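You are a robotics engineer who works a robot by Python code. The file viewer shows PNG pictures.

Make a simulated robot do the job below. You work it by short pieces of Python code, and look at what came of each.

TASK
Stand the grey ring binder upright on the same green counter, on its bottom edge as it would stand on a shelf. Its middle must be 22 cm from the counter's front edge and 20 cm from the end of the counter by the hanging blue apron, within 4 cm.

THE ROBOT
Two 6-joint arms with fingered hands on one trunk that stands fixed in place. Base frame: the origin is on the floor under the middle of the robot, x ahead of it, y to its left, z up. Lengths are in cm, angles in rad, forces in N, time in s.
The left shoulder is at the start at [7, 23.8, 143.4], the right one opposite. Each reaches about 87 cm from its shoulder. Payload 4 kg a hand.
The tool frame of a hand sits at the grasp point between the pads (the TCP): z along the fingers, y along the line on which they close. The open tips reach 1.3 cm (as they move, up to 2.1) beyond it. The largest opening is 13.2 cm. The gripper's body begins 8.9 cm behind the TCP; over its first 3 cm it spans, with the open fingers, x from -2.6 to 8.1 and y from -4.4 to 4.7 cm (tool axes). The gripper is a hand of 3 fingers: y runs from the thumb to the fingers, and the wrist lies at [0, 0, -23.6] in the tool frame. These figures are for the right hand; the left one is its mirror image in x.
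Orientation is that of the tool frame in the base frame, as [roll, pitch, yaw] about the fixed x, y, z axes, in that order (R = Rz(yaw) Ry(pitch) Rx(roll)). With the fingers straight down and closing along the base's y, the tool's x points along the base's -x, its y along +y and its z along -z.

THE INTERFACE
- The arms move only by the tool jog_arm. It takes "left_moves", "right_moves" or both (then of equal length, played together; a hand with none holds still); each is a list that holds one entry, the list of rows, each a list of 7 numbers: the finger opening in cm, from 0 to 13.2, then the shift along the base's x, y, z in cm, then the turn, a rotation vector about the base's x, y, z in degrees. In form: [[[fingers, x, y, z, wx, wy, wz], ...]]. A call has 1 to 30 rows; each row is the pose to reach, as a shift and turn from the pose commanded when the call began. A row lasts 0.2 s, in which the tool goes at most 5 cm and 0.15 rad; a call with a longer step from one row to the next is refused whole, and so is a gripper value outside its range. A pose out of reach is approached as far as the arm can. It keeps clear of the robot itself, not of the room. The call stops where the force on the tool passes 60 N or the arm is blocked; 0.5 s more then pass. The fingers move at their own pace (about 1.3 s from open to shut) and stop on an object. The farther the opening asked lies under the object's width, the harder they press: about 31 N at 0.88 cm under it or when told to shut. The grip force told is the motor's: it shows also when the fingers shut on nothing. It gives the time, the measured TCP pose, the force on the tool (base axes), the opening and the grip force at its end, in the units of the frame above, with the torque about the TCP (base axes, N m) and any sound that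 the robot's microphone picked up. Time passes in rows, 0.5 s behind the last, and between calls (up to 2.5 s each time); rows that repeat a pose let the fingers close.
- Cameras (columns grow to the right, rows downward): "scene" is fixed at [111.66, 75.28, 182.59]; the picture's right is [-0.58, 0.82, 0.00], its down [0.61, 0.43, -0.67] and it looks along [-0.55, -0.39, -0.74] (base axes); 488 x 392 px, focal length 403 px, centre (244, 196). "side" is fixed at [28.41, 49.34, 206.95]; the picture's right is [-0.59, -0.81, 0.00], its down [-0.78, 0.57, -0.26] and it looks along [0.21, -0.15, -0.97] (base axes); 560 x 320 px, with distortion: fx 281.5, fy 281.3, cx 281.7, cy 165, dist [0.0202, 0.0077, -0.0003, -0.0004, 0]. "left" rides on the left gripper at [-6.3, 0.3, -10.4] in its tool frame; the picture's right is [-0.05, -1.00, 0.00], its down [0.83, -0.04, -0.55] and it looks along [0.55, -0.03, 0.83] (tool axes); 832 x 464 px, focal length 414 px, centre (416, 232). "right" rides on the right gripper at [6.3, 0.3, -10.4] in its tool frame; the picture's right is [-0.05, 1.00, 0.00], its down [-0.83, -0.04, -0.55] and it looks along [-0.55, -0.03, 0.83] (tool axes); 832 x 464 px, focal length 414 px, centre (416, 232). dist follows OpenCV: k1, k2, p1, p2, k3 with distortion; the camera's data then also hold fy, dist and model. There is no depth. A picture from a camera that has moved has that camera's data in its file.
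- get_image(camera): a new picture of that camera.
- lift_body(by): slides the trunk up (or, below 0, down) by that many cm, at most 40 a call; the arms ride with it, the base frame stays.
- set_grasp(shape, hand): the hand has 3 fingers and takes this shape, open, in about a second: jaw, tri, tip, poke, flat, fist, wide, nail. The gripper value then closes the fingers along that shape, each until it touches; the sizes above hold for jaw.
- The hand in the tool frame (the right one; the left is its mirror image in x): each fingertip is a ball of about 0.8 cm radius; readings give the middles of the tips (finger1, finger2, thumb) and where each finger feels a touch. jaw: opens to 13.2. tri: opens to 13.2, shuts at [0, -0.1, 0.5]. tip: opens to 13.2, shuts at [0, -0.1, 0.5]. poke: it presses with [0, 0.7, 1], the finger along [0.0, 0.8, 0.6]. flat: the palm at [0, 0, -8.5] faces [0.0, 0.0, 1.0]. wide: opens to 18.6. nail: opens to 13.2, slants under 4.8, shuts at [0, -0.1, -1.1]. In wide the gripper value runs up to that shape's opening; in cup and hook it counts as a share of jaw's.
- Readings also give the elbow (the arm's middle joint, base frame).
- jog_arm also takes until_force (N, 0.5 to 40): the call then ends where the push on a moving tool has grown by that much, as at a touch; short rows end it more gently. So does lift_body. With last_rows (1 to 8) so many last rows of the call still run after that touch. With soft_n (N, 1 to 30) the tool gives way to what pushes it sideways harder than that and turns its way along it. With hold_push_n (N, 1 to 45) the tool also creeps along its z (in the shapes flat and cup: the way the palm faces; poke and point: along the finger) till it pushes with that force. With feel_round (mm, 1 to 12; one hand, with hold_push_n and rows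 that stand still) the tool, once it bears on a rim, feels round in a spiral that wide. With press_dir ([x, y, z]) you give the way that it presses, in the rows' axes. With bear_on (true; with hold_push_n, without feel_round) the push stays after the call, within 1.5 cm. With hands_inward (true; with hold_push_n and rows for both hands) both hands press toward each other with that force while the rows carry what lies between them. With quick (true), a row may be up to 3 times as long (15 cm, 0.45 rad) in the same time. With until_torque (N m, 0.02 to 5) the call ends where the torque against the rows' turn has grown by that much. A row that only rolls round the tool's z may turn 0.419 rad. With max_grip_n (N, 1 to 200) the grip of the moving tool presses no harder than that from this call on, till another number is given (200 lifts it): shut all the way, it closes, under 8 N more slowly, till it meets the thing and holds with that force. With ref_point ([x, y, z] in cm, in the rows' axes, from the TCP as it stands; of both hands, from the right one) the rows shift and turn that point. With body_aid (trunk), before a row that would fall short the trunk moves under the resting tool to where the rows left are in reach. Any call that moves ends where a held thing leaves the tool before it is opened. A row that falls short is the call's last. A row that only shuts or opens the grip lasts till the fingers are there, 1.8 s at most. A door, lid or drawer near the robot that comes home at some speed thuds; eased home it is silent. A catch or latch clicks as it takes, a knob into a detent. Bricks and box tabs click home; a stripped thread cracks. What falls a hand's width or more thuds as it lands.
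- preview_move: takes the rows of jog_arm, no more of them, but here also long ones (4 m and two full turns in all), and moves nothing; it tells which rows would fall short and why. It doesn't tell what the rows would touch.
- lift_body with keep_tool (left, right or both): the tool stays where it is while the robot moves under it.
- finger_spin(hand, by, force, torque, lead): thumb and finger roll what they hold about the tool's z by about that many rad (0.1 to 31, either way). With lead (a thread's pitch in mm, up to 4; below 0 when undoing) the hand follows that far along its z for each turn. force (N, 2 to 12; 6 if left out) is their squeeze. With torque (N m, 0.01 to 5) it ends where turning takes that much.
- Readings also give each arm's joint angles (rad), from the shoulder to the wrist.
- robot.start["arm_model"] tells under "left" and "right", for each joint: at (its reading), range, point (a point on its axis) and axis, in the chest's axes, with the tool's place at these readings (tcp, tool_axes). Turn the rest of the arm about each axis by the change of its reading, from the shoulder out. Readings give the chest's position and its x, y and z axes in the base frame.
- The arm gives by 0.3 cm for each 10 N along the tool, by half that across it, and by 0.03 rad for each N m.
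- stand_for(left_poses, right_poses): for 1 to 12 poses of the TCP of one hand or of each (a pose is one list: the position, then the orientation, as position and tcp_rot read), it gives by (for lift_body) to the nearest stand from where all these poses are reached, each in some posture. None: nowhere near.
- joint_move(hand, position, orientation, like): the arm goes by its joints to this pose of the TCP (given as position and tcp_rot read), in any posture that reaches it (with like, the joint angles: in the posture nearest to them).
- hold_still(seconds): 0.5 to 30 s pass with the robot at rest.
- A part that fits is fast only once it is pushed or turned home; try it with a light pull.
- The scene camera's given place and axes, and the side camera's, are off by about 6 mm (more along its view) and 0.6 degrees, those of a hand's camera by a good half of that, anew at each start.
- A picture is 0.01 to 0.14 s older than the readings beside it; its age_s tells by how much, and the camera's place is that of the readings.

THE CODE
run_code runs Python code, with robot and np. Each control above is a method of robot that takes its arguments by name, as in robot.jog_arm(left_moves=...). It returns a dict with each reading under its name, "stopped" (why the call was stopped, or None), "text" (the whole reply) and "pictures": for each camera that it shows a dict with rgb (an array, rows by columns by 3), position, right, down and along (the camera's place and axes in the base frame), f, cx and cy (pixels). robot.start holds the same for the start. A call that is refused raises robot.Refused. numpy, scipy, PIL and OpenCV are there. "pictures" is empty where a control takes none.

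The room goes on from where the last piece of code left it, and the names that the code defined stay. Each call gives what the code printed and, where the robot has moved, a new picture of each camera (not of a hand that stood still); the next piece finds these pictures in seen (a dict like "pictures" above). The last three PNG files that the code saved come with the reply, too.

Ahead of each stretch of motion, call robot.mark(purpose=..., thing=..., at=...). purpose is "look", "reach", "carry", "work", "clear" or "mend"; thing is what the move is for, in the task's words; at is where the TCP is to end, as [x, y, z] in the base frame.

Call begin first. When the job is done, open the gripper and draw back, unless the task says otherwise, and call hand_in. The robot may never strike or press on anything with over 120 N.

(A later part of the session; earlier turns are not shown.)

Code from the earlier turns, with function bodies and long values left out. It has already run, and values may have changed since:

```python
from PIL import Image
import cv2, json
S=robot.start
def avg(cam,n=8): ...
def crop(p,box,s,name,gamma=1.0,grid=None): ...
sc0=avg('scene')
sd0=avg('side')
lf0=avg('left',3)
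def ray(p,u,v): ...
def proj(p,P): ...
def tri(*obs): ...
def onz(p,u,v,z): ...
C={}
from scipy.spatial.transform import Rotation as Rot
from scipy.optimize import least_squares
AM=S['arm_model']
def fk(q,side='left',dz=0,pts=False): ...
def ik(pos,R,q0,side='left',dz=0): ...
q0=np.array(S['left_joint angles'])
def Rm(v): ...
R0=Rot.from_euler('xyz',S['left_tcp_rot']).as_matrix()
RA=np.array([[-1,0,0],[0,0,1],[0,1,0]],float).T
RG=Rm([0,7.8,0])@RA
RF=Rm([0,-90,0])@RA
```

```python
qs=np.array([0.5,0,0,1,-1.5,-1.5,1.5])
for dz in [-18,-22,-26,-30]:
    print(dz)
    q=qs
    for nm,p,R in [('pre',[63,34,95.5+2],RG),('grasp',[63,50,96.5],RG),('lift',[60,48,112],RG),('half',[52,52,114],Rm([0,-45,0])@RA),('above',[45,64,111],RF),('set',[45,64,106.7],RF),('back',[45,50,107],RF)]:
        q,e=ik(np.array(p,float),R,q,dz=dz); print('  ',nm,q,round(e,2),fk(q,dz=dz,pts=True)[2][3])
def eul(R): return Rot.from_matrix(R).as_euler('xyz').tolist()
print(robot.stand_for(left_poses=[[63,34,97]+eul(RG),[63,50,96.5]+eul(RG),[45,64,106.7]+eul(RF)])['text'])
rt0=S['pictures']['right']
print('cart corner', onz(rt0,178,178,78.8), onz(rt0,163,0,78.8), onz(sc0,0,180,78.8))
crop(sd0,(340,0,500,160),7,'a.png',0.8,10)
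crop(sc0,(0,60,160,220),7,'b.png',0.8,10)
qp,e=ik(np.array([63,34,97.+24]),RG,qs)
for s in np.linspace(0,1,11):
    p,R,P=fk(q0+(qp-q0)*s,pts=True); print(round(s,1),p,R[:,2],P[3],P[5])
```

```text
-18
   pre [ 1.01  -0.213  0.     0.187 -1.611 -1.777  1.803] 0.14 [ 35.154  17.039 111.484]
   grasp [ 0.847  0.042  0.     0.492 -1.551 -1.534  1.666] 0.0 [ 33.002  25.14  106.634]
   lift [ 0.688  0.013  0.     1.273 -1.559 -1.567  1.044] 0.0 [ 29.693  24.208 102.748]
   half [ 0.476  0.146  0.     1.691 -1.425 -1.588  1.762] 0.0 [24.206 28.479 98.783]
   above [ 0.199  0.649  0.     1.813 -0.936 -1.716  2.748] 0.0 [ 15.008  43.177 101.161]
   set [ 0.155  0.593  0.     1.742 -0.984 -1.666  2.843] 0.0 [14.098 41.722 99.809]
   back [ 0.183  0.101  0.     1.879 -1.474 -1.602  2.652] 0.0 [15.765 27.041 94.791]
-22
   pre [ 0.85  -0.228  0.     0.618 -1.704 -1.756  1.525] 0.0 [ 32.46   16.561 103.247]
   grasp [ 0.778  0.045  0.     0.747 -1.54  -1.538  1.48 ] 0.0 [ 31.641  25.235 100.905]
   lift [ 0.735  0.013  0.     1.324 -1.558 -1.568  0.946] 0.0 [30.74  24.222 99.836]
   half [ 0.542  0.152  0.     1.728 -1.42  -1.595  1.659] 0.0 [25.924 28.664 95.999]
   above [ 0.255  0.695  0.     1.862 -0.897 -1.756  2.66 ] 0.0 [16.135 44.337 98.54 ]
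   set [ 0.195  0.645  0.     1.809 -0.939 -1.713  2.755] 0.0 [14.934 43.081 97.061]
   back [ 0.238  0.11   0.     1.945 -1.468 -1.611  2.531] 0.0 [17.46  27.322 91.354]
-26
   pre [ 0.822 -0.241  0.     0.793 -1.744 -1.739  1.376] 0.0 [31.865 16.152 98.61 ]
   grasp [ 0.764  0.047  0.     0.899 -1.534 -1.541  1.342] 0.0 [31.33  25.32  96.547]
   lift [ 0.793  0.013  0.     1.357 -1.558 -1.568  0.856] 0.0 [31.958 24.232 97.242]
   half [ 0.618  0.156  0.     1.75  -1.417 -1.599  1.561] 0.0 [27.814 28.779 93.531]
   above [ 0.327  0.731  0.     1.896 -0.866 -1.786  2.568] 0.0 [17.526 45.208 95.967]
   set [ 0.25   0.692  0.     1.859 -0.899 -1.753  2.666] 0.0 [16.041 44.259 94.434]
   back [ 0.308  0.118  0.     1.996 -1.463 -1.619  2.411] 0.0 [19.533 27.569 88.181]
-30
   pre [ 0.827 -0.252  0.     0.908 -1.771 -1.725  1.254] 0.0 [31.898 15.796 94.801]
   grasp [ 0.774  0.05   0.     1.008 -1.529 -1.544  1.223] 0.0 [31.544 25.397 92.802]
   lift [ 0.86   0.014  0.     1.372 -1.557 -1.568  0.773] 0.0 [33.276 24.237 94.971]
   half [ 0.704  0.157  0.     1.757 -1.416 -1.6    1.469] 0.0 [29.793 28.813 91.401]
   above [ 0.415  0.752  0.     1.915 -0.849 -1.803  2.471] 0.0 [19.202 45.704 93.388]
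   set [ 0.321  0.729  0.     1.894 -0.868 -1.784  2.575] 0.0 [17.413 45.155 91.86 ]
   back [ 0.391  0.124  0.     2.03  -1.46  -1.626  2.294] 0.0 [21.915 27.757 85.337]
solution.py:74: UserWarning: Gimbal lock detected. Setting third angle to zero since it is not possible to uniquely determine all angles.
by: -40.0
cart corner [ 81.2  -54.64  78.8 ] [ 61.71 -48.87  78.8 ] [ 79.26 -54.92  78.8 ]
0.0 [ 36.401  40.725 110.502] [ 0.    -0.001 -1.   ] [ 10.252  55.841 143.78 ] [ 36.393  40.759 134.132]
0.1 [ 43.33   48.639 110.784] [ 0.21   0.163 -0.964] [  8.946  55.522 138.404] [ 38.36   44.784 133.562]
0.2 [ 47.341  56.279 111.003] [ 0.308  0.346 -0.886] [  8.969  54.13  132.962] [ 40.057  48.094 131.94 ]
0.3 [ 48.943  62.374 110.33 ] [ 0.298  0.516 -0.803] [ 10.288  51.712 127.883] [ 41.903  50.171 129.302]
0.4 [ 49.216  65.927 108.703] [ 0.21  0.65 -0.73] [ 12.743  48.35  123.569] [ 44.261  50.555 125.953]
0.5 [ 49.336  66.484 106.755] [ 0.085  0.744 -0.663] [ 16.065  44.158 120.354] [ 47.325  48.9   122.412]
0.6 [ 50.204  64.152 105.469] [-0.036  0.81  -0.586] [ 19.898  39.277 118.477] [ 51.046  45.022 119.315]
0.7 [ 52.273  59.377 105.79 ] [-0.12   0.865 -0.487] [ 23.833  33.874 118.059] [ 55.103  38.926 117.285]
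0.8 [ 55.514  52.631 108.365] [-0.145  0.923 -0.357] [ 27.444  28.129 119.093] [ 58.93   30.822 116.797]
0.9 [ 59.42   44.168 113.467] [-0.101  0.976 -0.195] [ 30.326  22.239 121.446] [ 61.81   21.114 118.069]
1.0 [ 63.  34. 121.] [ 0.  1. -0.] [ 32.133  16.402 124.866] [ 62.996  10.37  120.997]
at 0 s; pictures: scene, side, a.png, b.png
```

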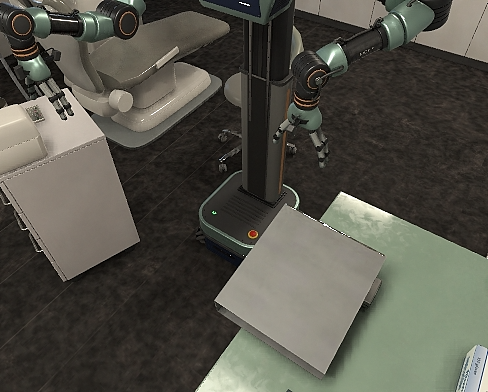

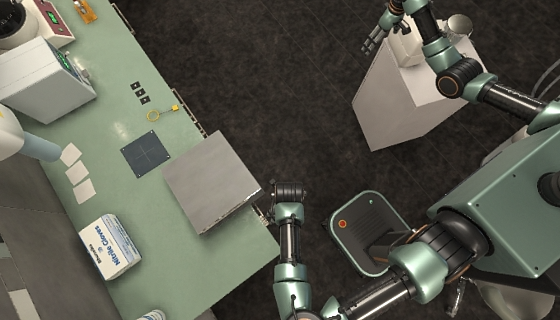

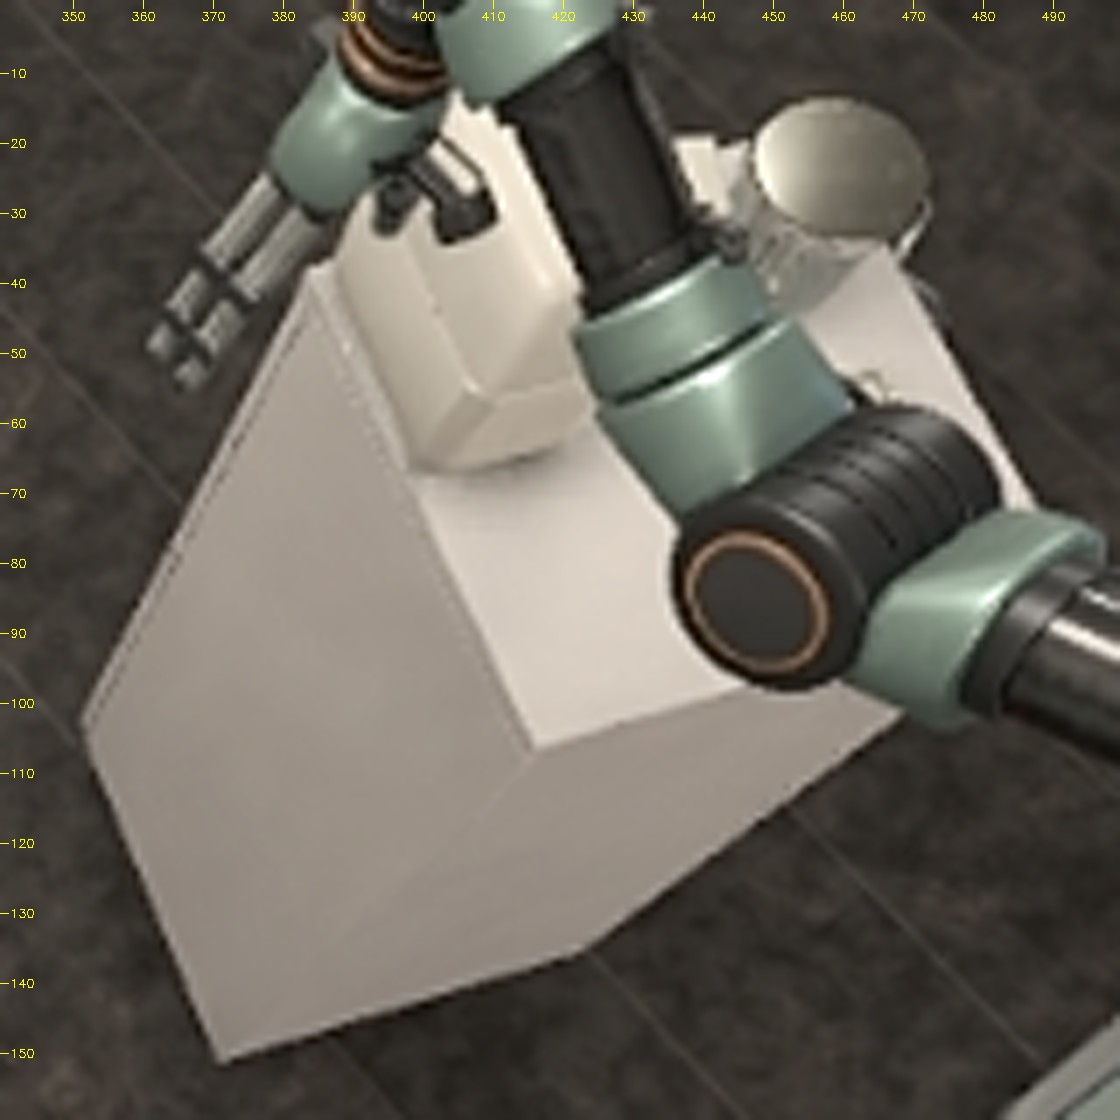

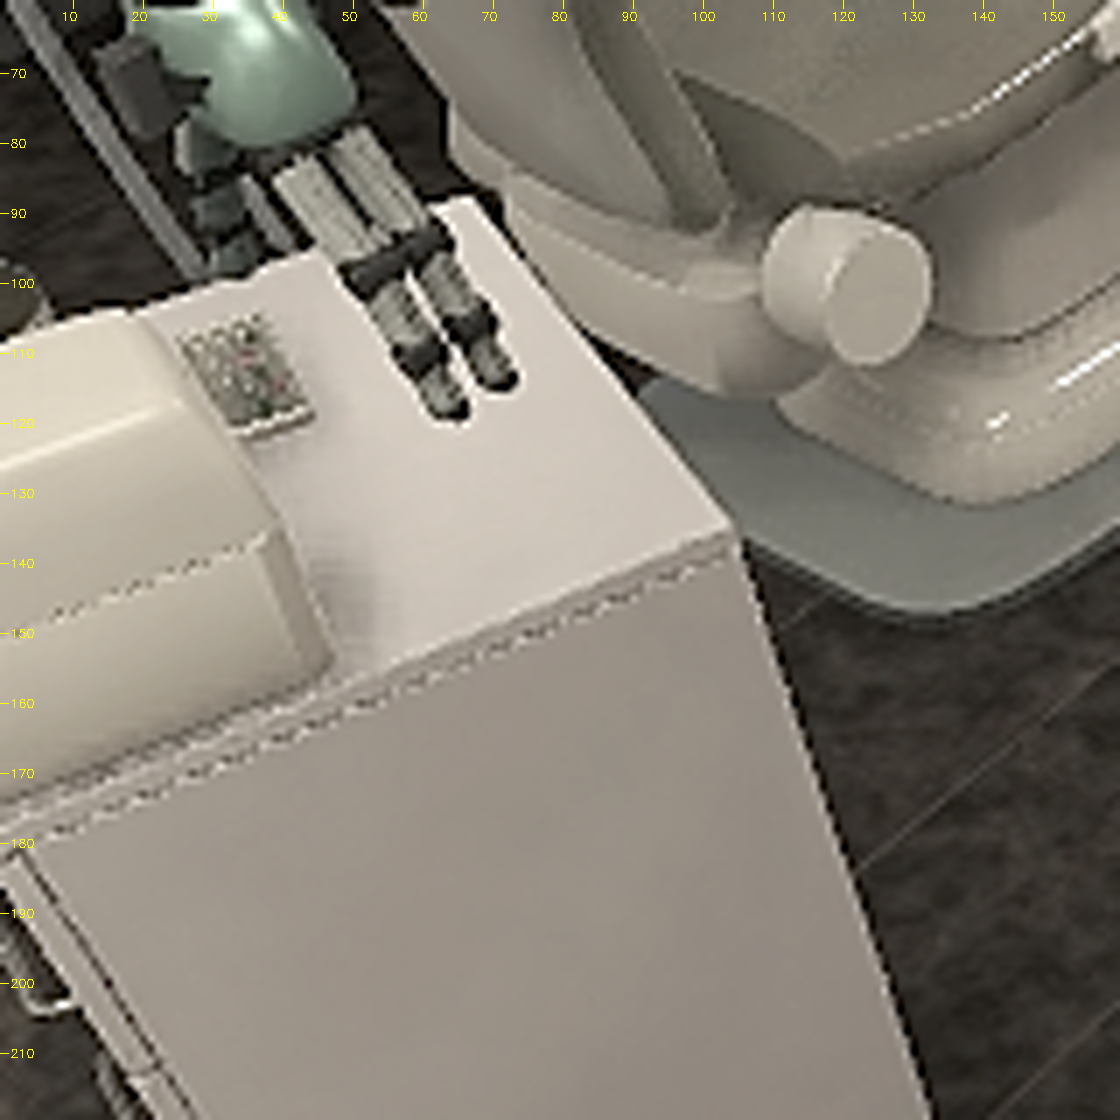

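```python
import warnings; warnings.filterwarnings('ignore')
for nm,P in [('pre',[63,34,97]+eul(RG)),('grasp',[63,50,96.5]+eul(RG)),('set',[45,64,106.7]+eul(RF)),('back',[45,50,107]+eul(RF))]:
    print(nm,robot.stand_for(left_poses=[P])['text'])
p0=np.array(S['left_position'])
def rows_line(p0,R0,p1,R1,n,g0,g1):
    rv=Rot.from_matrix(R1@R0.T).as_rotvec(degrees=True)
    return [[g0+(g1-g0)*s]+list((np.array(p1)-p0)*s)+list(rv*s) for s in np.arange(1,n+1)/n]
r=robot.preview_move(left_moves=[rows_line(p0,R0,[62,34,123],RG,16,13.2,11)])
print(r['text'])
```

```text
pre by: -40.0
grasp by: -40.0
set by: -10.0
back by: -10.0
left hand would fall short: row 3, 4, 5, 6, 7, 8, 9, 10, 11, 12, 13, 14, 15, 16 (row 3: joint 2 at its end (1 is at the shoulder); short by 0.7 cm and 0.035 rad; another posture of the arm reaches the last pose; with body_aid the robot looks for a place from which the rows are in reach)
left fingertips at the last pose, as now bent (base frame): [[64.0, 34.4, 130.4], [61.6, 34.4, 130.7], [60.8, 34.3, 115.8]]
at 0 s; pictures: scene, side
```

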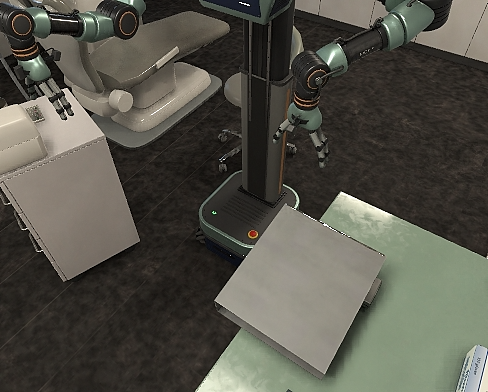

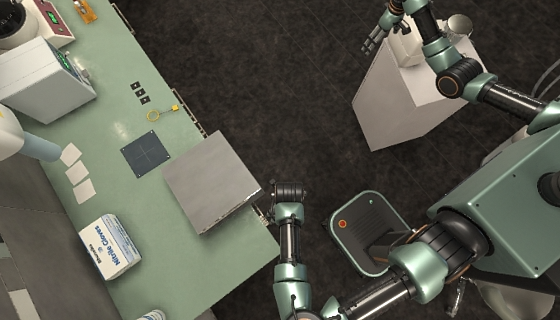

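```python
def rows_from(poses,p0,R0,gs):
    return [[float(g)]+[float(x) for x in (np.array(p)-p0)]+[float(x) for x in Rot.from_matrix(R@R0.T).as_rotvec(degrees=True)] for (p,R),g in zip(poses,gs)]
def steps(rows):
    a=np.array([[0]*7]+rows,float)
    return np.linalg.norm(np.diff(a[:,1:4],axis=0),axis=1).max().round(2), max((Rm(a[i+1,4:])@Rm(a[i,4:]).T).trace()*0+np.linalg.norm(Rot.from_matrix(Rm(a[i+1,4:])@Rm(a[i,4:]).T).as_rotvec()) for i in range(len(rows))).round(3)
pf0,Rf0=fk(q0)
PT=np.array([62.5,34,123.])
qp,e=ik(PT,RG,qs); print(qp,e)
# joint-space Bezier whose middle keeps the tool near the straight line
def bez(c,s): 
    c1=np.insert(c[:6],2,0); c2=np.insert(c[6:],2,0)
    return (1-s)**3*q0+3*s*(1-s)**2*c1+3*s*s*(1-s)*c2+s**3*qp
rv=Rot.from_matrix(RG@Rf0.T).as_rotvec()
def res(c):
    o=[]
    for s in np.linspace(0.1,0.9,9):
        p,R=fk(bez(c,s)); w=s**1.5
        o+=list(p-(pf0+(PT-pf0)*w))+list(15*Rot.from_matrix(R@(Rot.from_rotvec(rv*w).as_matrix()@Rf0).T).as_rotvec())
    return np.r_[o,4*(c-c0)]
c0=np.r_[np.delete(q0+(qp-q0)/3,2),np.delete(q0+2*(qp-q0)/3,2)]
c=least_squares(res,c0).x
N=22
ss=np.arange(1,N+1)/N
poses=[]
for s in ss:
    q=bez(c,s);p,R,P=fk(q,pts=True); poses.append((p+(p0-pf0)*(1-s),R)); print(round(s,2),q,p,R[:,2],P[3])
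rows1=rows_from(poses,p0,R0,np.linspace(13.2,10.5,N))
print(steps(rows1))
print(robot.preview_move(left_moves=[rows1])['text'])
```

```text
[ 0.796 -0.244  0.     0.823 -1.751 -1.736  1.372] 3.4930113281015145e-14
0.05 [-0.25   1.431  0.     2.192  1.274 -1.495  2.139] [ 35.535  41.155 110.328] [-0.016  0.058 -0.998] [  8.821  55.552 138.544]
0.09 [-0.172  1.264  0.     2.212  1.128 -1.682  2.074] [ 35.741  41.427 110.363] [-0.004  0.117 -0.993] [  8.319  54.362 133.543]
0.14 [-0.098  1.106  0.     2.222  0.975 -1.839  2.   ] [ 36.608  41.517 110.582] [ 0.021  0.17  -0.985] [  8.604  52.458 129.006]
0.18 [-0.028  0.958  0.     2.223  0.816 -1.968  1.918] [ 37.819  41.417 110.935] [ 0.049  0.216 -0.975] [  9.508  50.021 125.081]
0.23 [ 0.038  0.819  0.     2.214  0.653 -2.069  1.832] [ 39.169  41.14  111.356] [ 0.073  0.253 -0.965] [ 10.857  47.218 121.841]
0.27 [ 0.101  0.69   0.     2.195  0.485 -2.146  1.742] [ 40.553  40.716 111.785] [ 0.089  0.284 -0.955] [ 12.491  44.198 119.299]
0.32 [ 0.16   0.569  0.     2.168  0.315 -2.201  1.65 ] [ 41.923  40.189 112.189] [ 0.096  0.31  -0.946] [ 14.274  41.084 117.426]
0.36 [ 0.215  0.458  0.     2.132  0.144 -2.235  1.559] [ 43.261  39.616 112.557] [ 0.095  0.336 -0.937] [ 16.096  37.981 116.16 ]
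0.41 [ 0.268  0.356  0.     2.087 -0.027 -2.251  1.471] [ 44.555  39.052 112.901] [ 0.086  0.364 -0.928] [ 17.876  34.97  115.426]
0.45 [ 0.318  0.262  0.     2.034 -0.198 -2.251  1.386] [ 45.793  38.549 113.249] [ 0.068  0.397 -0.915] [ 19.56   32.11  115.139]
0.5 [ 0.366  0.177  0.     1.973 -0.366 -2.236  1.307] [ 46.962  38.142 113.639] [ 0.044  0.439 -0.897] [ 21.114  29.447 115.214]
0.55 [ 0.411  0.1    0.     1.904 -0.531 -2.21   1.237] [ 48.063  37.847 114.116] [ 0.013  0.49  -0.872] [ 22.525  27.009 115.571]
0.59 [ 0.455  0.032  0.     1.827 -0.692 -2.173  1.176] [ 49.113  37.656 114.731] [-0.022  0.55  -0.835] [ 23.791  24.815 116.141]
0.64 [ 0.497 -0.029  0.     1.743 -0.847 -2.129  1.126] [ 50.15   37.541 115.524] [-0.059  0.617 -0.785] [ 24.923  22.874 116.862]
0.68 [ 0.537 -0.082  0.     1.651 -0.996 -2.078  1.09 ] [ 51.232  37.453 116.516] [-0.091  0.689 -0.719] [ 25.935  21.188 117.683]
0.73 [ 0.576 -0.127  0.     1.552 -1.137 -2.024  1.07 ] [ 52.423  37.33  117.692] [-0.117  0.762 -0.636] [ 26.847  19.754 118.564]
0.77 [ 0.614 -0.164  0.     1.446 -1.268 -1.968  1.066] [ 53.778  37.109 118.994] [-0.131  0.832 -0.539] [ 27.682  18.566 119.475]
0.82 [ 0.651 -0.194  0.     1.334 -1.39  -1.913  1.082] [ 55.326  36.737 120.32 ] [-0.131  0.893 -0.431] [ 28.458  17.619 120.395]
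0.86 [ 0.687 -0.217  0.     1.215 -1.5   -1.86   1.118] [ 57.054  36.193 121.53 ] [-0.116  0.941 -0.317] [ 29.197  16.902 121.309]
0.91 [ 0.724 -0.233  0.     1.09  -1.598 -1.811  1.177] [ 58.905  35.497 122.471] [-0.086  0.975 -0.203] [ 29.915  16.41  122.211]
0.95 [ 0.76  -0.242  0.     0.959 -1.682 -1.769  1.261] [ 60.769  34.724 122.998] [-0.046  0.994 -0.095] [ 30.628  16.134 123.1  ]
1.0 [ 0.796 -0.244  0.     0.823 -1.751 -1.736  1.372] [ 62.5  34.  123. ] [ 0.  1. -0.] [ 31.345  16.067 123.982]
(np.float64(2.19), np.float64(0.126))
left hand would fall short: row 5, 6, 7, 8, 9, 10, 11, 12, 13, 14, 15, 16, 17, 18, 19, 20, 21, 22 (row 5: joint 5 at its end (1 is at the shoulder); short by 0.6 cm and 0.017 rad; another posture of the arm reaches the last pose; with body_aid the robot looks for a place from which the rows are in reach)
left fingertips at the last pose, as now bent (base frame): [[64.5, 34.4, 130.4], [62.1, 34.4, 130.7], [61.3, 34.3, 115.8]]
at 0 s; pictures: scene, side
```

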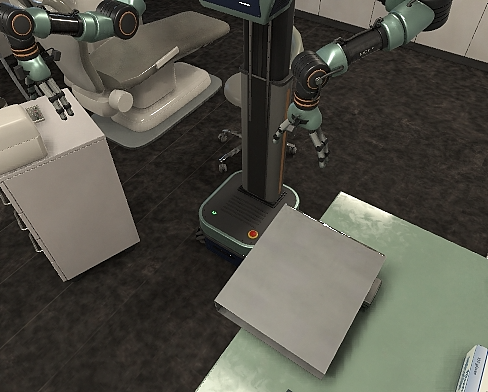

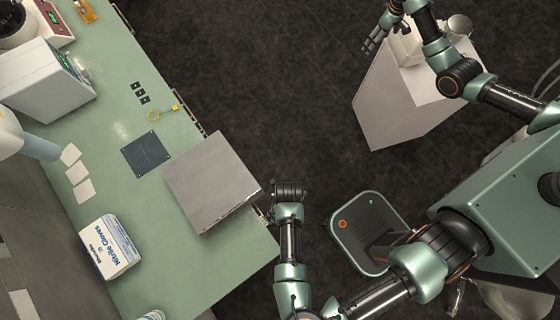

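```python
def res(c):
    o=[]
    for s in np.linspace(0.1,0.9,9):
        q=bez(c,s); p,R=fk(q); w=s**1.3
        o+=list(p-(pf0+(PT-pf0)*w))+list(6*Rot.from_matrix(R@(Rot.from_rotvec(rv*w).as_matrix()@Rf0).T).as_rotvec())+[300*max(0,-1.85-q[5])]
    return np.r_[o,4*(c-c0)]
c=least_squares(res,c0).x
poses=[]
for s in ss:
    q=bez(c,s);p,R,P=fk(q,pts=True); poses.append((p+(p0-pf0)*(1-s),R)); print(round(s,2),q,p,R[:,2],(p+R@[0,7.4,.5]).round(1),(p+R@[0,-7.4,.5]).round(1))
rows1=rows_from(poses,p0,R0,np.linspace(13.2,10.5,N))
print(steps(rows1))
print(robot.preview_move(left_moves=[rows1])['text'])
```

```text
0.05 [-0.302  1.478  0.     2.214  1.249 -1.404  2.135] [ 35.859  40.76  109.72 ] [ 0.025  0.063 -0.998] [ 36.6  48.1 109.7] [ 35.1  33.4 108.7]
0.09 [-0.269  1.345  0.     2.258  1.085 -1.514  2.07 ] [ 36.287  40.588 109.347] [ 0.08   0.118 -0.99 ] [ 37.6  47.9 109.8] [ 35.   33.4 107.9]
0.14 [-0.233  1.212  0.     2.295  0.921 -1.606  2.   ] [ 37.386  40.261 109.383] [ 0.153  0.165 -0.974] [ 39.   47.4 110.3] [ 35.9  33.3 107.4]
0.18 [-0.196  1.078  0.     2.323  0.758 -1.681  1.926] [ 38.883  39.871 109.799] [ 0.233  0.207 -0.95 ] [ 40.7  46.9 111.2] [ 37.3  33.  107.4]
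0.23 [-0.157  0.946  0.     2.343  0.596 -1.74   1.85 ] [ 40.553  39.513 110.527] [ 0.309  0.246 -0.919] [ 42.2  46.5 112.4] [ 39.2  32.8 107.7]
0.27 [-0.115  0.816  0.     2.353  0.435 -1.786  1.773] [ 42.227  39.26  111.463] [ 0.374  0.285 -0.882] [ 43.7  46.2 113.7] [ 41.2  32.6 108.3]
0.32 [-0.072  0.689  0.     2.353  0.275 -1.818  1.696] [ 43.795  39.143 112.485] [ 0.424  0.328 -0.844] [ 44.8  46.  115.1] [ 43.2  32.6 109. ]
0.36 [-0.027  0.566  0.     2.343  0.117 -1.84   1.62 ] [ 45.197  39.15  113.477] [ 0.456  0.372 -0.808] [ 45.8  46.  116.3] [ 45.1  32.7 109.8]
0.41 [ 0.02   0.447  0.     2.322 -0.04  -1.852  1.546] [ 46.419  39.232 114.347] [ 0.468  0.42  -0.777] [ 46.5  46.  117.4] [ 46.8  32.9 110.5]
0.45 [ 0.069  0.335  0.     2.289 -0.194 -1.855  1.477] [ 47.484  39.317 115.044] [ 0.462  0.468 -0.753] [ 47.2  46.  118.3] [ 48.3  33.1 111. ]
0.5 [ 0.12   0.229  0.     2.245 -0.345 -1.851  1.412] [ 48.436  39.328 115.563] [ 0.44   0.516 -0.735] [ 47.7  45.8 119. ] [ 49.6  33.3 111.4]
0.55 [ 0.173  0.13   0.     2.188 -0.493 -1.841  1.353] [ 49.333  39.201 115.94 ] [ 0.404  0.562 -0.722] [ 48.3  45.6 119.6] [ 50.8  33.4 111.5]
0.59 [ 0.228  0.04   0.     2.118 -0.639 -1.827  1.302] [ 50.237  38.893 116.247] [ 0.357  0.608 -0.709] [ 49.   45.  120.2] [ 51.8  33.3 111.6]
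0.64 [ 0.284 -0.041  0.     2.035 -0.78  -1.811  1.259] [ 51.203  38.395 116.569] [ 0.303  0.653 -0.694] [ 49.9  44.3 120.9] [ 52.8  33.1 111.6]
0.68 [ 0.342 -0.112  0.     1.938 -0.918 -1.792  1.226] [ 52.277  37.722 116.991] [ 0.247  0.7   -0.67 ] [ 51.1  43.3 121.7] [ 53.7  32.8 111.6]
0.73 [ 0.402 -0.171  0.     1.826 -1.052 -1.773  1.204] [ 53.489  36.918 117.574] [ 0.191  0.749 -0.634] [ 52.4  42.2 122.7] [ 54.7  32.4 111.8]
0.77 [ 0.464 -0.219  0.     1.699 -1.182 -1.756  1.194] [ 54.85   36.04  118.345] [ 0.14   0.802 -0.581] [ 54.1  40.8 123.9] [ 55.8  32.  112.2]
0.82 [ 0.527 -0.253  0.     1.557 -1.306 -1.741  1.198] [ 56.35   35.162 119.288] [ 0.095  0.857 -0.507] [ 55.9  39.4 125.4] [ 56.9  31.8 112.7]
0.86 [ 0.592 -0.274  0.     1.399 -1.426 -1.73   1.216] [ 57.951  34.375 120.339] [ 0.058  0.91  -0.411] [ 57.9  37.9 126.9] [ 58.1  31.8 113.4]
0.91 [ 0.658 -0.28   0.     1.224 -1.54  -1.725  1.251] [ 59.587  33.799 121.392] [ 0.031  0.956 -0.293] [ 59.9  36.4 128.3] [ 59.3  32.1 114.2]
0.95 [ 0.726 -0.27   0.     1.032 -1.648 -1.726  1.302] [ 61.154  33.601 122.32 ] [ 0.012  0.988 -0.154] [ 61.8  35.2 129.5] [ 60.5  33.  115. ]
1.0 [ 0.796 -0.244  0.     0.823 -1.751 -1.736  1.372] [ 62.5  34.  123. ] [ 0.  1. -0.] [ 63.5  34.5 130.3] [ 61.5  34.5 115.7]
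(np.float64(2.07), np.float64(0.162))
left hand would fall short: row 17, 18, 19, 20, 21, 22 (row 17: the arm would meet the robot's body; short by 0.9 cm and 0.052 rad; another posture of the arm reaches the last pose; with body_aid the robot looks for a place from which the rows are in reach)
left fingertips at the last pose, as now bent (base frame): [[64.5, 34.4, 130.4], [62.1, 34.4, 130.7], [61.3, 34.3, 115.8]]
at 0 s; pictures: scene, side
```

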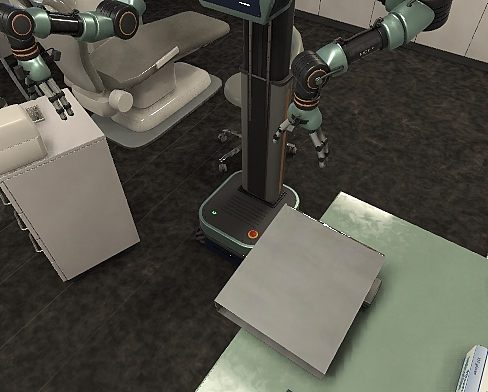

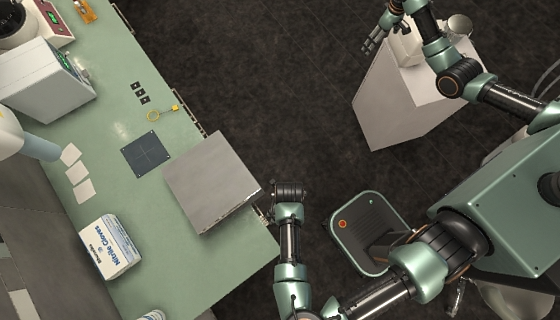

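```python
PT=np.array([62.5,38.5,123.])
qp,e=ik(PT,RG,qs); print(qp,e)
c0=np.r_[np.delete(q0+(qp-q0)/3,2),np.delete(q0+2*(qp-q0)/3,2)]
def res(c):
    o=[]
    for s in np.linspace(0.1,0.9,9):
        q=bez(c,s); p,R=fk(q); w=s**1.3
        o+=list(p-(pf0+(PT-pf0)*w))+list(9*Rot.from_matrix(R@(Rot.from_rotvec(rv*w).as_matrix()@Rf0).T).as_rotvec())+[300*max(0,-1.88-q[5]),300*max(0,-0.13-q[1])]
    return np.r_[o,4*(c-c0)]
c=least_squares(res,c0).x
N=24; ss=np.arange(1,N+1)/N
poses=[]
for s in ss:
    q=bez(c,s);p,R,P=fk(q,pts=True); poses.append((p+(p0-pf0)*(1-s),R)); print(round(s,2),q,p,R[:,2],(p+R@[0,7.4,.5]).round(1),(p+R@[0,-7.4,.5]).round(1))
rows1=rows_from(poses,p0,R0,np.linspace(13.2,10.5,N))
print(steps(rows1))
print(robot.preview_move(left_moves=[rows1])['text'])
```

```text
[ 0.762 -0.166  0.     0.902 -1.702 -1.674  1.334] 3.877173653700917e-14
0.04 [-0.3    1.488  0.     2.198  1.271 -1.391  2.163] [ 36.057  40.957 109.793] [ 0.02   0.052 -0.998] [ 36.5  48.4 109.7] [ 35.7  33.6 108.9]
0.08 [-0.266  1.37   0.     2.23   1.133 -1.494  2.12 ] [ 36.38   41.004 109.391] [ 0.06   0.101 -0.993] [ 37.2  48.4 109.7] [ 35.6  33.7 108.1]
0.12 [-0.231  1.254  0.     2.257  0.996 -1.582  2.068] [ 37.192  40.909 109.295] [ 0.113  0.145 -0.983] [ 38.3  48.2 110. ] [ 36.2  33.7 107.6]
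0.17 [-0.195  1.141  0.     2.279  0.861 -1.657  2.008] [ 38.334  40.728 109.485] [ 0.172  0.184 -0.968] [ 39.6  48.  110.6] [ 37.3  33.7 107.4]
0.21 [-0.158  1.031  0.     2.295  0.728 -1.72   1.941] [ 39.672  40.524 109.925] [ 0.232  0.221 -0.947] [ 41.   47.7 111.4] [ 38.6  33.6 107.5]
0.25 [-0.119  0.925  0.     2.305  0.596 -1.771  1.869] [ 41.099  40.348 110.562] [ 0.288  0.256 -0.923] [ 42.4  47.4 112.4] [ 40.1  33.5 107.8]
0.29 [-0.08   0.822  0.     2.309  0.465 -1.812  1.793] [ 42.539  40.241 111.335] [ 0.337  0.291 -0.895] [ 43.7  47.2 113.5] [ 41.7  33.5 108.3]
0.33 [-0.039  0.723  0.     2.306  0.336 -1.842  1.715] [ 43.938  40.226 112.179] [ 0.377  0.327 -0.866] [ 44.9  47.2 114.6] [ 43.3  33.6 108.8]
0.38 [ 0.002  0.628  0.     2.295  0.207 -1.864  1.636] [ 45.265  40.31  113.032] [ 0.406  0.365 -0.838] [ 46.   47.2 115.8] [ 44.9  33.8 109.4]
0.42 [ 0.045  0.537  0.     2.276  0.08  -1.877  1.557] [ 46.505  40.486 113.843] [ 0.424  0.405 -0.81 ] [ 47.   47.2 116.9] [ 46.4  34.1 110. ]
0.46 [ 0.089  0.451  0.     2.248 -0.047 -1.883  1.481] [ 47.655  40.732 114.573] [ 0.429  0.447 -0.785] [ 47.9  47.4 117.9] [ 47.8  34.5 110.5]
0.5 [ 0.134  0.369  0.     2.212 -0.174 -1.882  1.408] [ 48.721  41.02  115.2  ] [ 0.421  0.49  -0.763] [ 48.8  47.5 118.8] [ 49.1  35.  110.9]
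0.54 [ 0.18   0.292  0.     2.166 -0.299 -1.876  1.34 ] [ 49.717  41.314 115.719] [ 0.402  0.535 -0.743] [ 49.6  47.7 119.5] [ 50.3  35.5 111.1]
0.58 [ 0.228  0.221  0.     2.111 -0.425 -1.865  1.278] [ 50.662  41.58  116.146] [ 0.373  0.581 -0.723] [ 50.4  47.7 120.3] [ 51.3  36.  111.3]
0.62 [ 0.276  0.154  0.     2.044 -0.551 -1.85   1.225] [ 51.576  41.787 116.511] [ 0.333  0.628 -0.703] [ 51.2  47.7 120.9] [ 52.3  36.5 111.4]
0.67 [ 0.326  0.093  0.     1.967 -0.676 -1.831  1.18 ] [ 52.484  41.909 116.856] [ 0.286  0.676 -0.679] [ 52.   47.6 121.6] [ 53.2  36.9 111.4]
0.71 [ 0.376  0.038  0.     1.879 -0.802 -1.811  1.147] [ 53.413  41.928 117.233] [ 0.233  0.725 -0.648] [ 53.   47.3 122.3] [ 54.1  37.3 111.5]
0.75 [ 0.428 -0.011  0.     1.779 -0.929 -1.789  1.125] [ 54.388  41.833 117.694] [ 0.177  0.775 -0.606] [ 54.1  46.8 123.2] [ 54.9  37.6 111.6]
0.79 [ 0.481 -0.053  0.     1.666 -1.055 -1.766  1.117] [ 55.44   41.615 118.281] [ 0.122  0.826 -0.551] [ 55.3  46.2 124.1] [ 55.7  37.9 111.9]
0.83 [ 0.535 -0.09   0.     1.541 -1.183 -1.744  1.125] [ 56.593  41.27  119.023] [ 0.071  0.875 -0.479] [ 56.6  45.3 125.3] [ 56.6  38.2 112.3]
0.88 [ 0.59  -0.119  0.     1.402 -1.311 -1.723  1.149] [ 57.871  40.791 119.919] [ 0.029  0.922 -0.387] [ 58.2  44.1 126.5] [ 57.6  38.4 112.9]
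0.92 [ 0.646 -0.142  0.     1.25  -1.44  -1.703  1.191] [ 59.288  40.171 120.936] [-0.     0.961 -0.275] [ 59.8  42.7 127.9] [ 58.7  38.6 113.7]
0.96 [ 0.704 -0.158  0.     1.083 -1.57  -1.687  1.252] [ 60.84   39.405 122.002] [-0.011  0.989 -0.145] [ 61.6  41.  129.2] [ 60.   38.8 114.7]
1.0 [ 0.762 -0.166  0.     0.902 -1.702 -1.674  1.334] [ 62.5  38.5 123. ] [ 0.  1. -0.] [ 63.5  39.  130.3] [ 61.5  39.  115.7]
(np.float64(2.14), np.float64(0.148))
every row is in reach
left fingertips at the last pose, as now bent (base frame): [[64.5, 38.9, 130.4], [62.1, 38.9, 130.7], [61.3, 38.8, 115.8]]
at 0 s; pictures: scene, side
```

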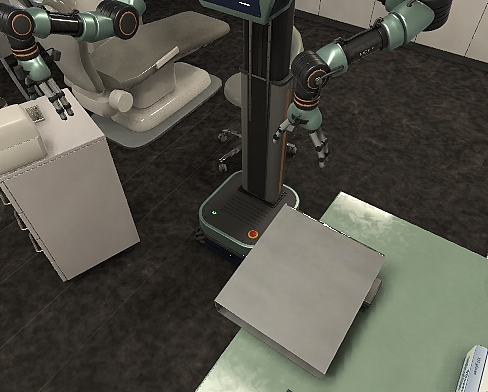

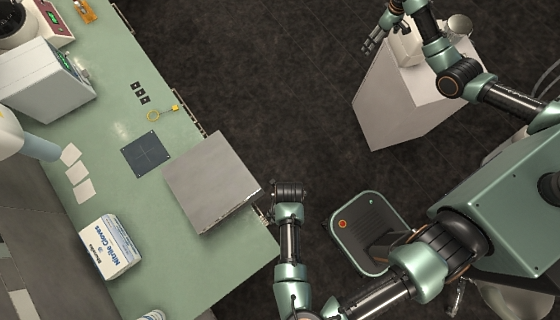

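```python
robot.mark(purpose="reach",thing="grey ring binder",at=[62.5,38.5,123])
r=robot.jog_arm(left_moves=[rows1]); print(r['text'])
```

```text
t: 5.4
left_position: [62.37, 38.23, 123.15]
left_tcp_rot: [1.568, -0.137, 3.137]
left_force: [0.0, -0.4, -0.7]
left_wrist_torque: [0.01, 0.01, -0.05]
left_finger_gap: 10.6
left_finger_force: 0.0
left_shape: jaw
left_fingertips: [[-1.22, 6.08, 0.54], [1.2, 6.06, 0.49], [0.01, -6.19, 0.45]]
left_joint angles: [0.737, -0.173, 0.0, 0.967, -1.717, -1.663, 1.299]
left_elbow: [30.68, 18.3, 121.84]
right_position: [65.7, -23.83, 115.95]
right_tcp_rot: [-3.14, -0.002, 3.142]
right_force: [0.4, -0.5, 0.1]
right_wrist_torque: [0.03, -0.02, 0.02]
right_finger_gap: 13.2
right_finger_force: 0.1
right_shape: jaw
right_fingertips: [[1.17, 7.4, 0.57], [-1.23, 7.37, 0.49], [0.02, -7.5, 0.5]]
right_joint angles: [1.004, -0.002, 0.0, 1.026, -0.002, -2.028, -1.571]
right_elbow: [35.67, -23.67, 128.58]
left joints allow a turn about the tool's z of: [4.189, -1.571]
trunk travel left (down, up): [-88.0, 6.0]
chest position: [0.61, -0.05, 143.29]
chest axes: [[1.0, 0.0, -0.0036], [0.0, 1.0, 0.0002], [0.0036, -0.0002, 1.0]]
at 5 s; pictures: scene, left, side
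```

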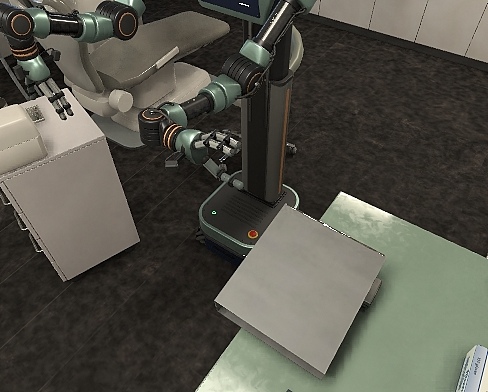

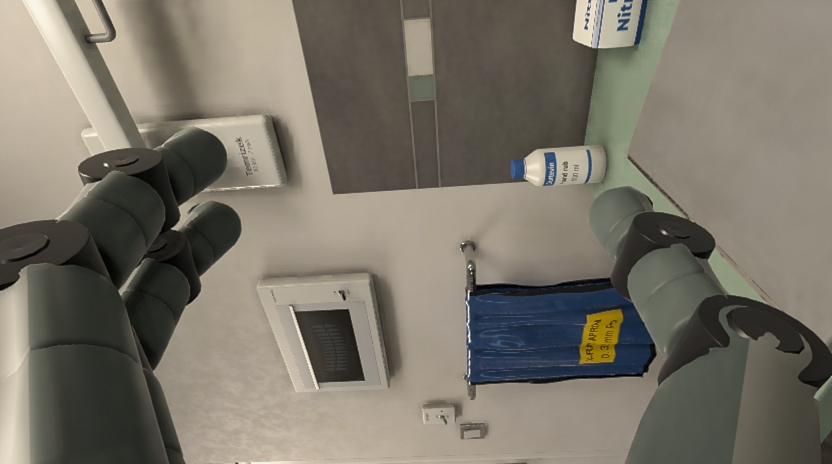

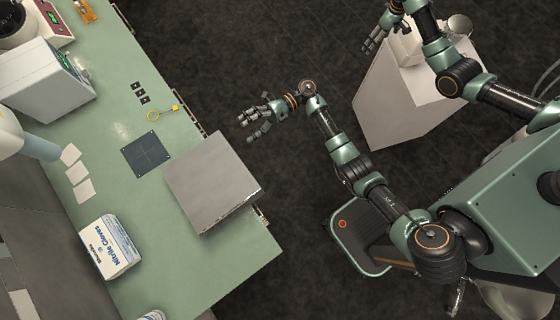

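```python
lf1=seen['left']; sd1=avg('side',4); sc1=avg('scene',4)
print('stool',onz(sc0,235,90,55),onz(sc0,245,150,8))
robot.mark(purpose="reach",thing="grey ring binder",at=[62.4,38.3,97.1])
r=robot.lift_body(by=-26); print(r['text'])
```

```text
stool [-44.92 -41.16  55.  ] [-50.56 -38.18   8.  ]
t: 9.1
left_position: [62.38, 38.36, 97.16]
left_tcp_rot: [1.568, -0.137, 3.138]
left_force: [-0.5, -0.2, -0.7]
left_wrist_torque: [0.04, 0.0, -0.01]
left_finger_gap: 10.6
left_finger_force: 0.0
left_shape: jaw
left_fingertips: [[-1.22, 6.08, 0.54], [1.2, 6.06, 0.49], [0.01, -6.19, 0.45]]
left_joint angles: [0.737, -0.171, 0.0, 0.953, -1.714, -1.665, 1.311]
left_elbow: [30.32, 18.26, 96.28]
right_position: [65.68, -23.69, 90.08]
right_tcp_rot: [-3.14, -0.002, 3.142]
right_force: [0.1, 1.1, -0.2]
right_wrist_torque: [-0.02, 0.0, -0.01]
right_finger_gap: 13.2
right_finger_force: 0.1
right_shape: jaw
right_fingertips: [[1.17, 7.4, 0.57], [-1.23, 7.37, 0.49], [0.02, -7.5, 0.5]]
right_joint angles: [1.004, 0.0, 0.0, 1.016, -0.002, -2.018, -1.571]
right_elbow: [35.76, -23.4, 103.14]
trunk travel left (down, up): [-62.0, 32.0]
chest position: [0.25, -0.07, 117.61]
chest axes: [[1.0, 0.0, -0.0034], [0.0, 1.0, 0.0002], [0.0034, -0.0002, 1.0]]
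at 9 s; pictures: scene, right, left, side
```

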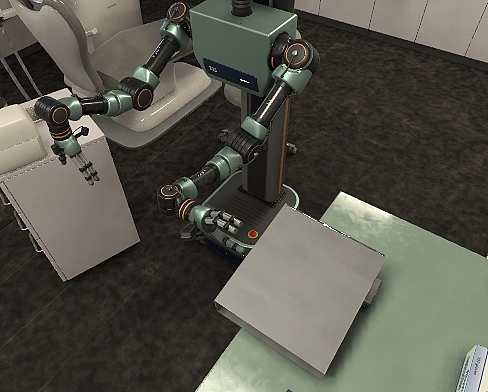

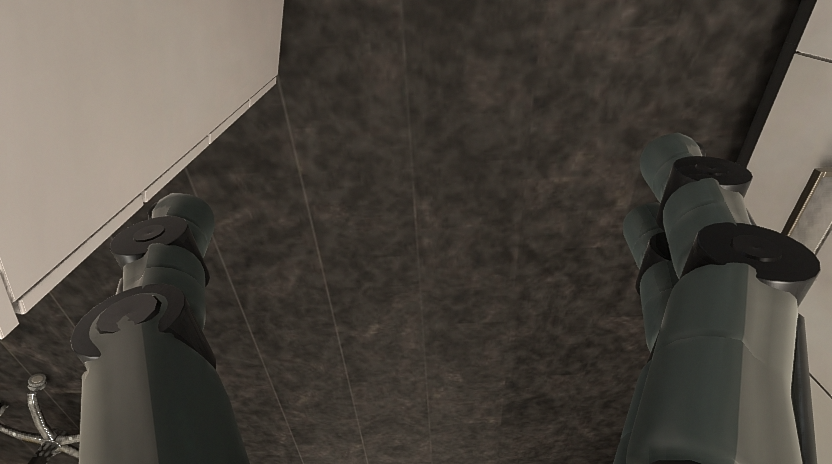

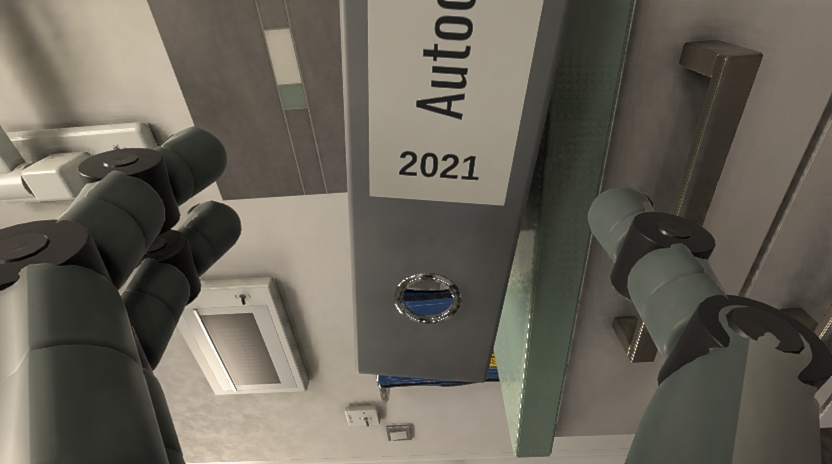

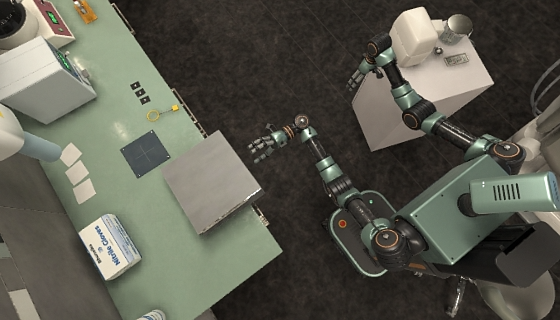

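```python
lf2=avg('left',3); sc2=avg('scene',6); sd2=avg('side',6)
def ony(p,u,v,y):
    o,d=ray(p,u,v); return (o+d*(y-o[1])/d[1]).round(2)
print(lf2['position'],lf2['right'],lf2['down'],lf2['along'])
print('spine top corner',tri((lf2,359.5,373),(sc0,285.8,203.3),(sd0,261.2,187.7)))
print('spine low corner',tri((lf2,486.5,383),(sd0,265,192.7)))
print('counter corner',tri((lf2,517,457),(lf0,285,200),(sc0,340.8,190.8)), tri((lf2,517,457),(lf0,285,200)))
print('counter low corner',tri((lf2,550,457),(lf0,296,181)))
for y in (44.3,):
    print([ony(lf2,u,v,y) for u,v in [(359.5,373),(486.5,383),(340,0),(567,0)]])
print('edge',[ony(lf2,u,v,51) for u,v in [(517,457),(533,260),(550,457),(636,0),(600,190)]])
print('handle',[ony(lf2,u,v,49.5) for u,v in [(720,55),(762,53),(632,360)]])
crop(lf2,(400,0,832,464),3,'a.png',0.7,20)
crop(sc2,(160,170,300,290),9,'b.png',0.7,10)
crop(sd2,(220,100,330,240),9,'c.png',0.7,10)
```

```text
[68.61 28.07 96.52] [-0.083  0.003 -0.997] [-0.832 -0.551  0.068] [-0.549  0.835  0.049]
spine top corner (array([ 48.17,  44.2 , 101.93]), [0.24, 0.33, 0.3])
spine low corner (array([47.21, 43.88, 94.14]), [0.12, 0.12])
counter corner (array([24.92, 51.  , 90.07]), [0.3, 0.44, 0.61]) (array([25.1 , 51.11, 89.79]), [0.18, 0.18])
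counter low corner (array([25.22, 50.93, 86.49]), [0.2, 0.2])
[array([ 48.  ,  44.3 , 101.73]), array([46.43, 44.3 , 94.05]), array([67.65, 44.3 , 99.27]), array([67.01, 44.3 , 91.52])]
edge [array([24.91, 51.  , 89.77]), array([50.55, 51.  , 89.96]), array([24.65, 51.  , 86.37]), array([66.07, 51.  , 86.13]), array([55.72, 51.  , 86.21])]
handle [array([63.53, 49.5 , 82.29]), array([63.45, 49.5 , 80.31]), array([41.27, 49.5 , 82.02])]
at 9 s; pictures: a.png, b.png, c.png
```

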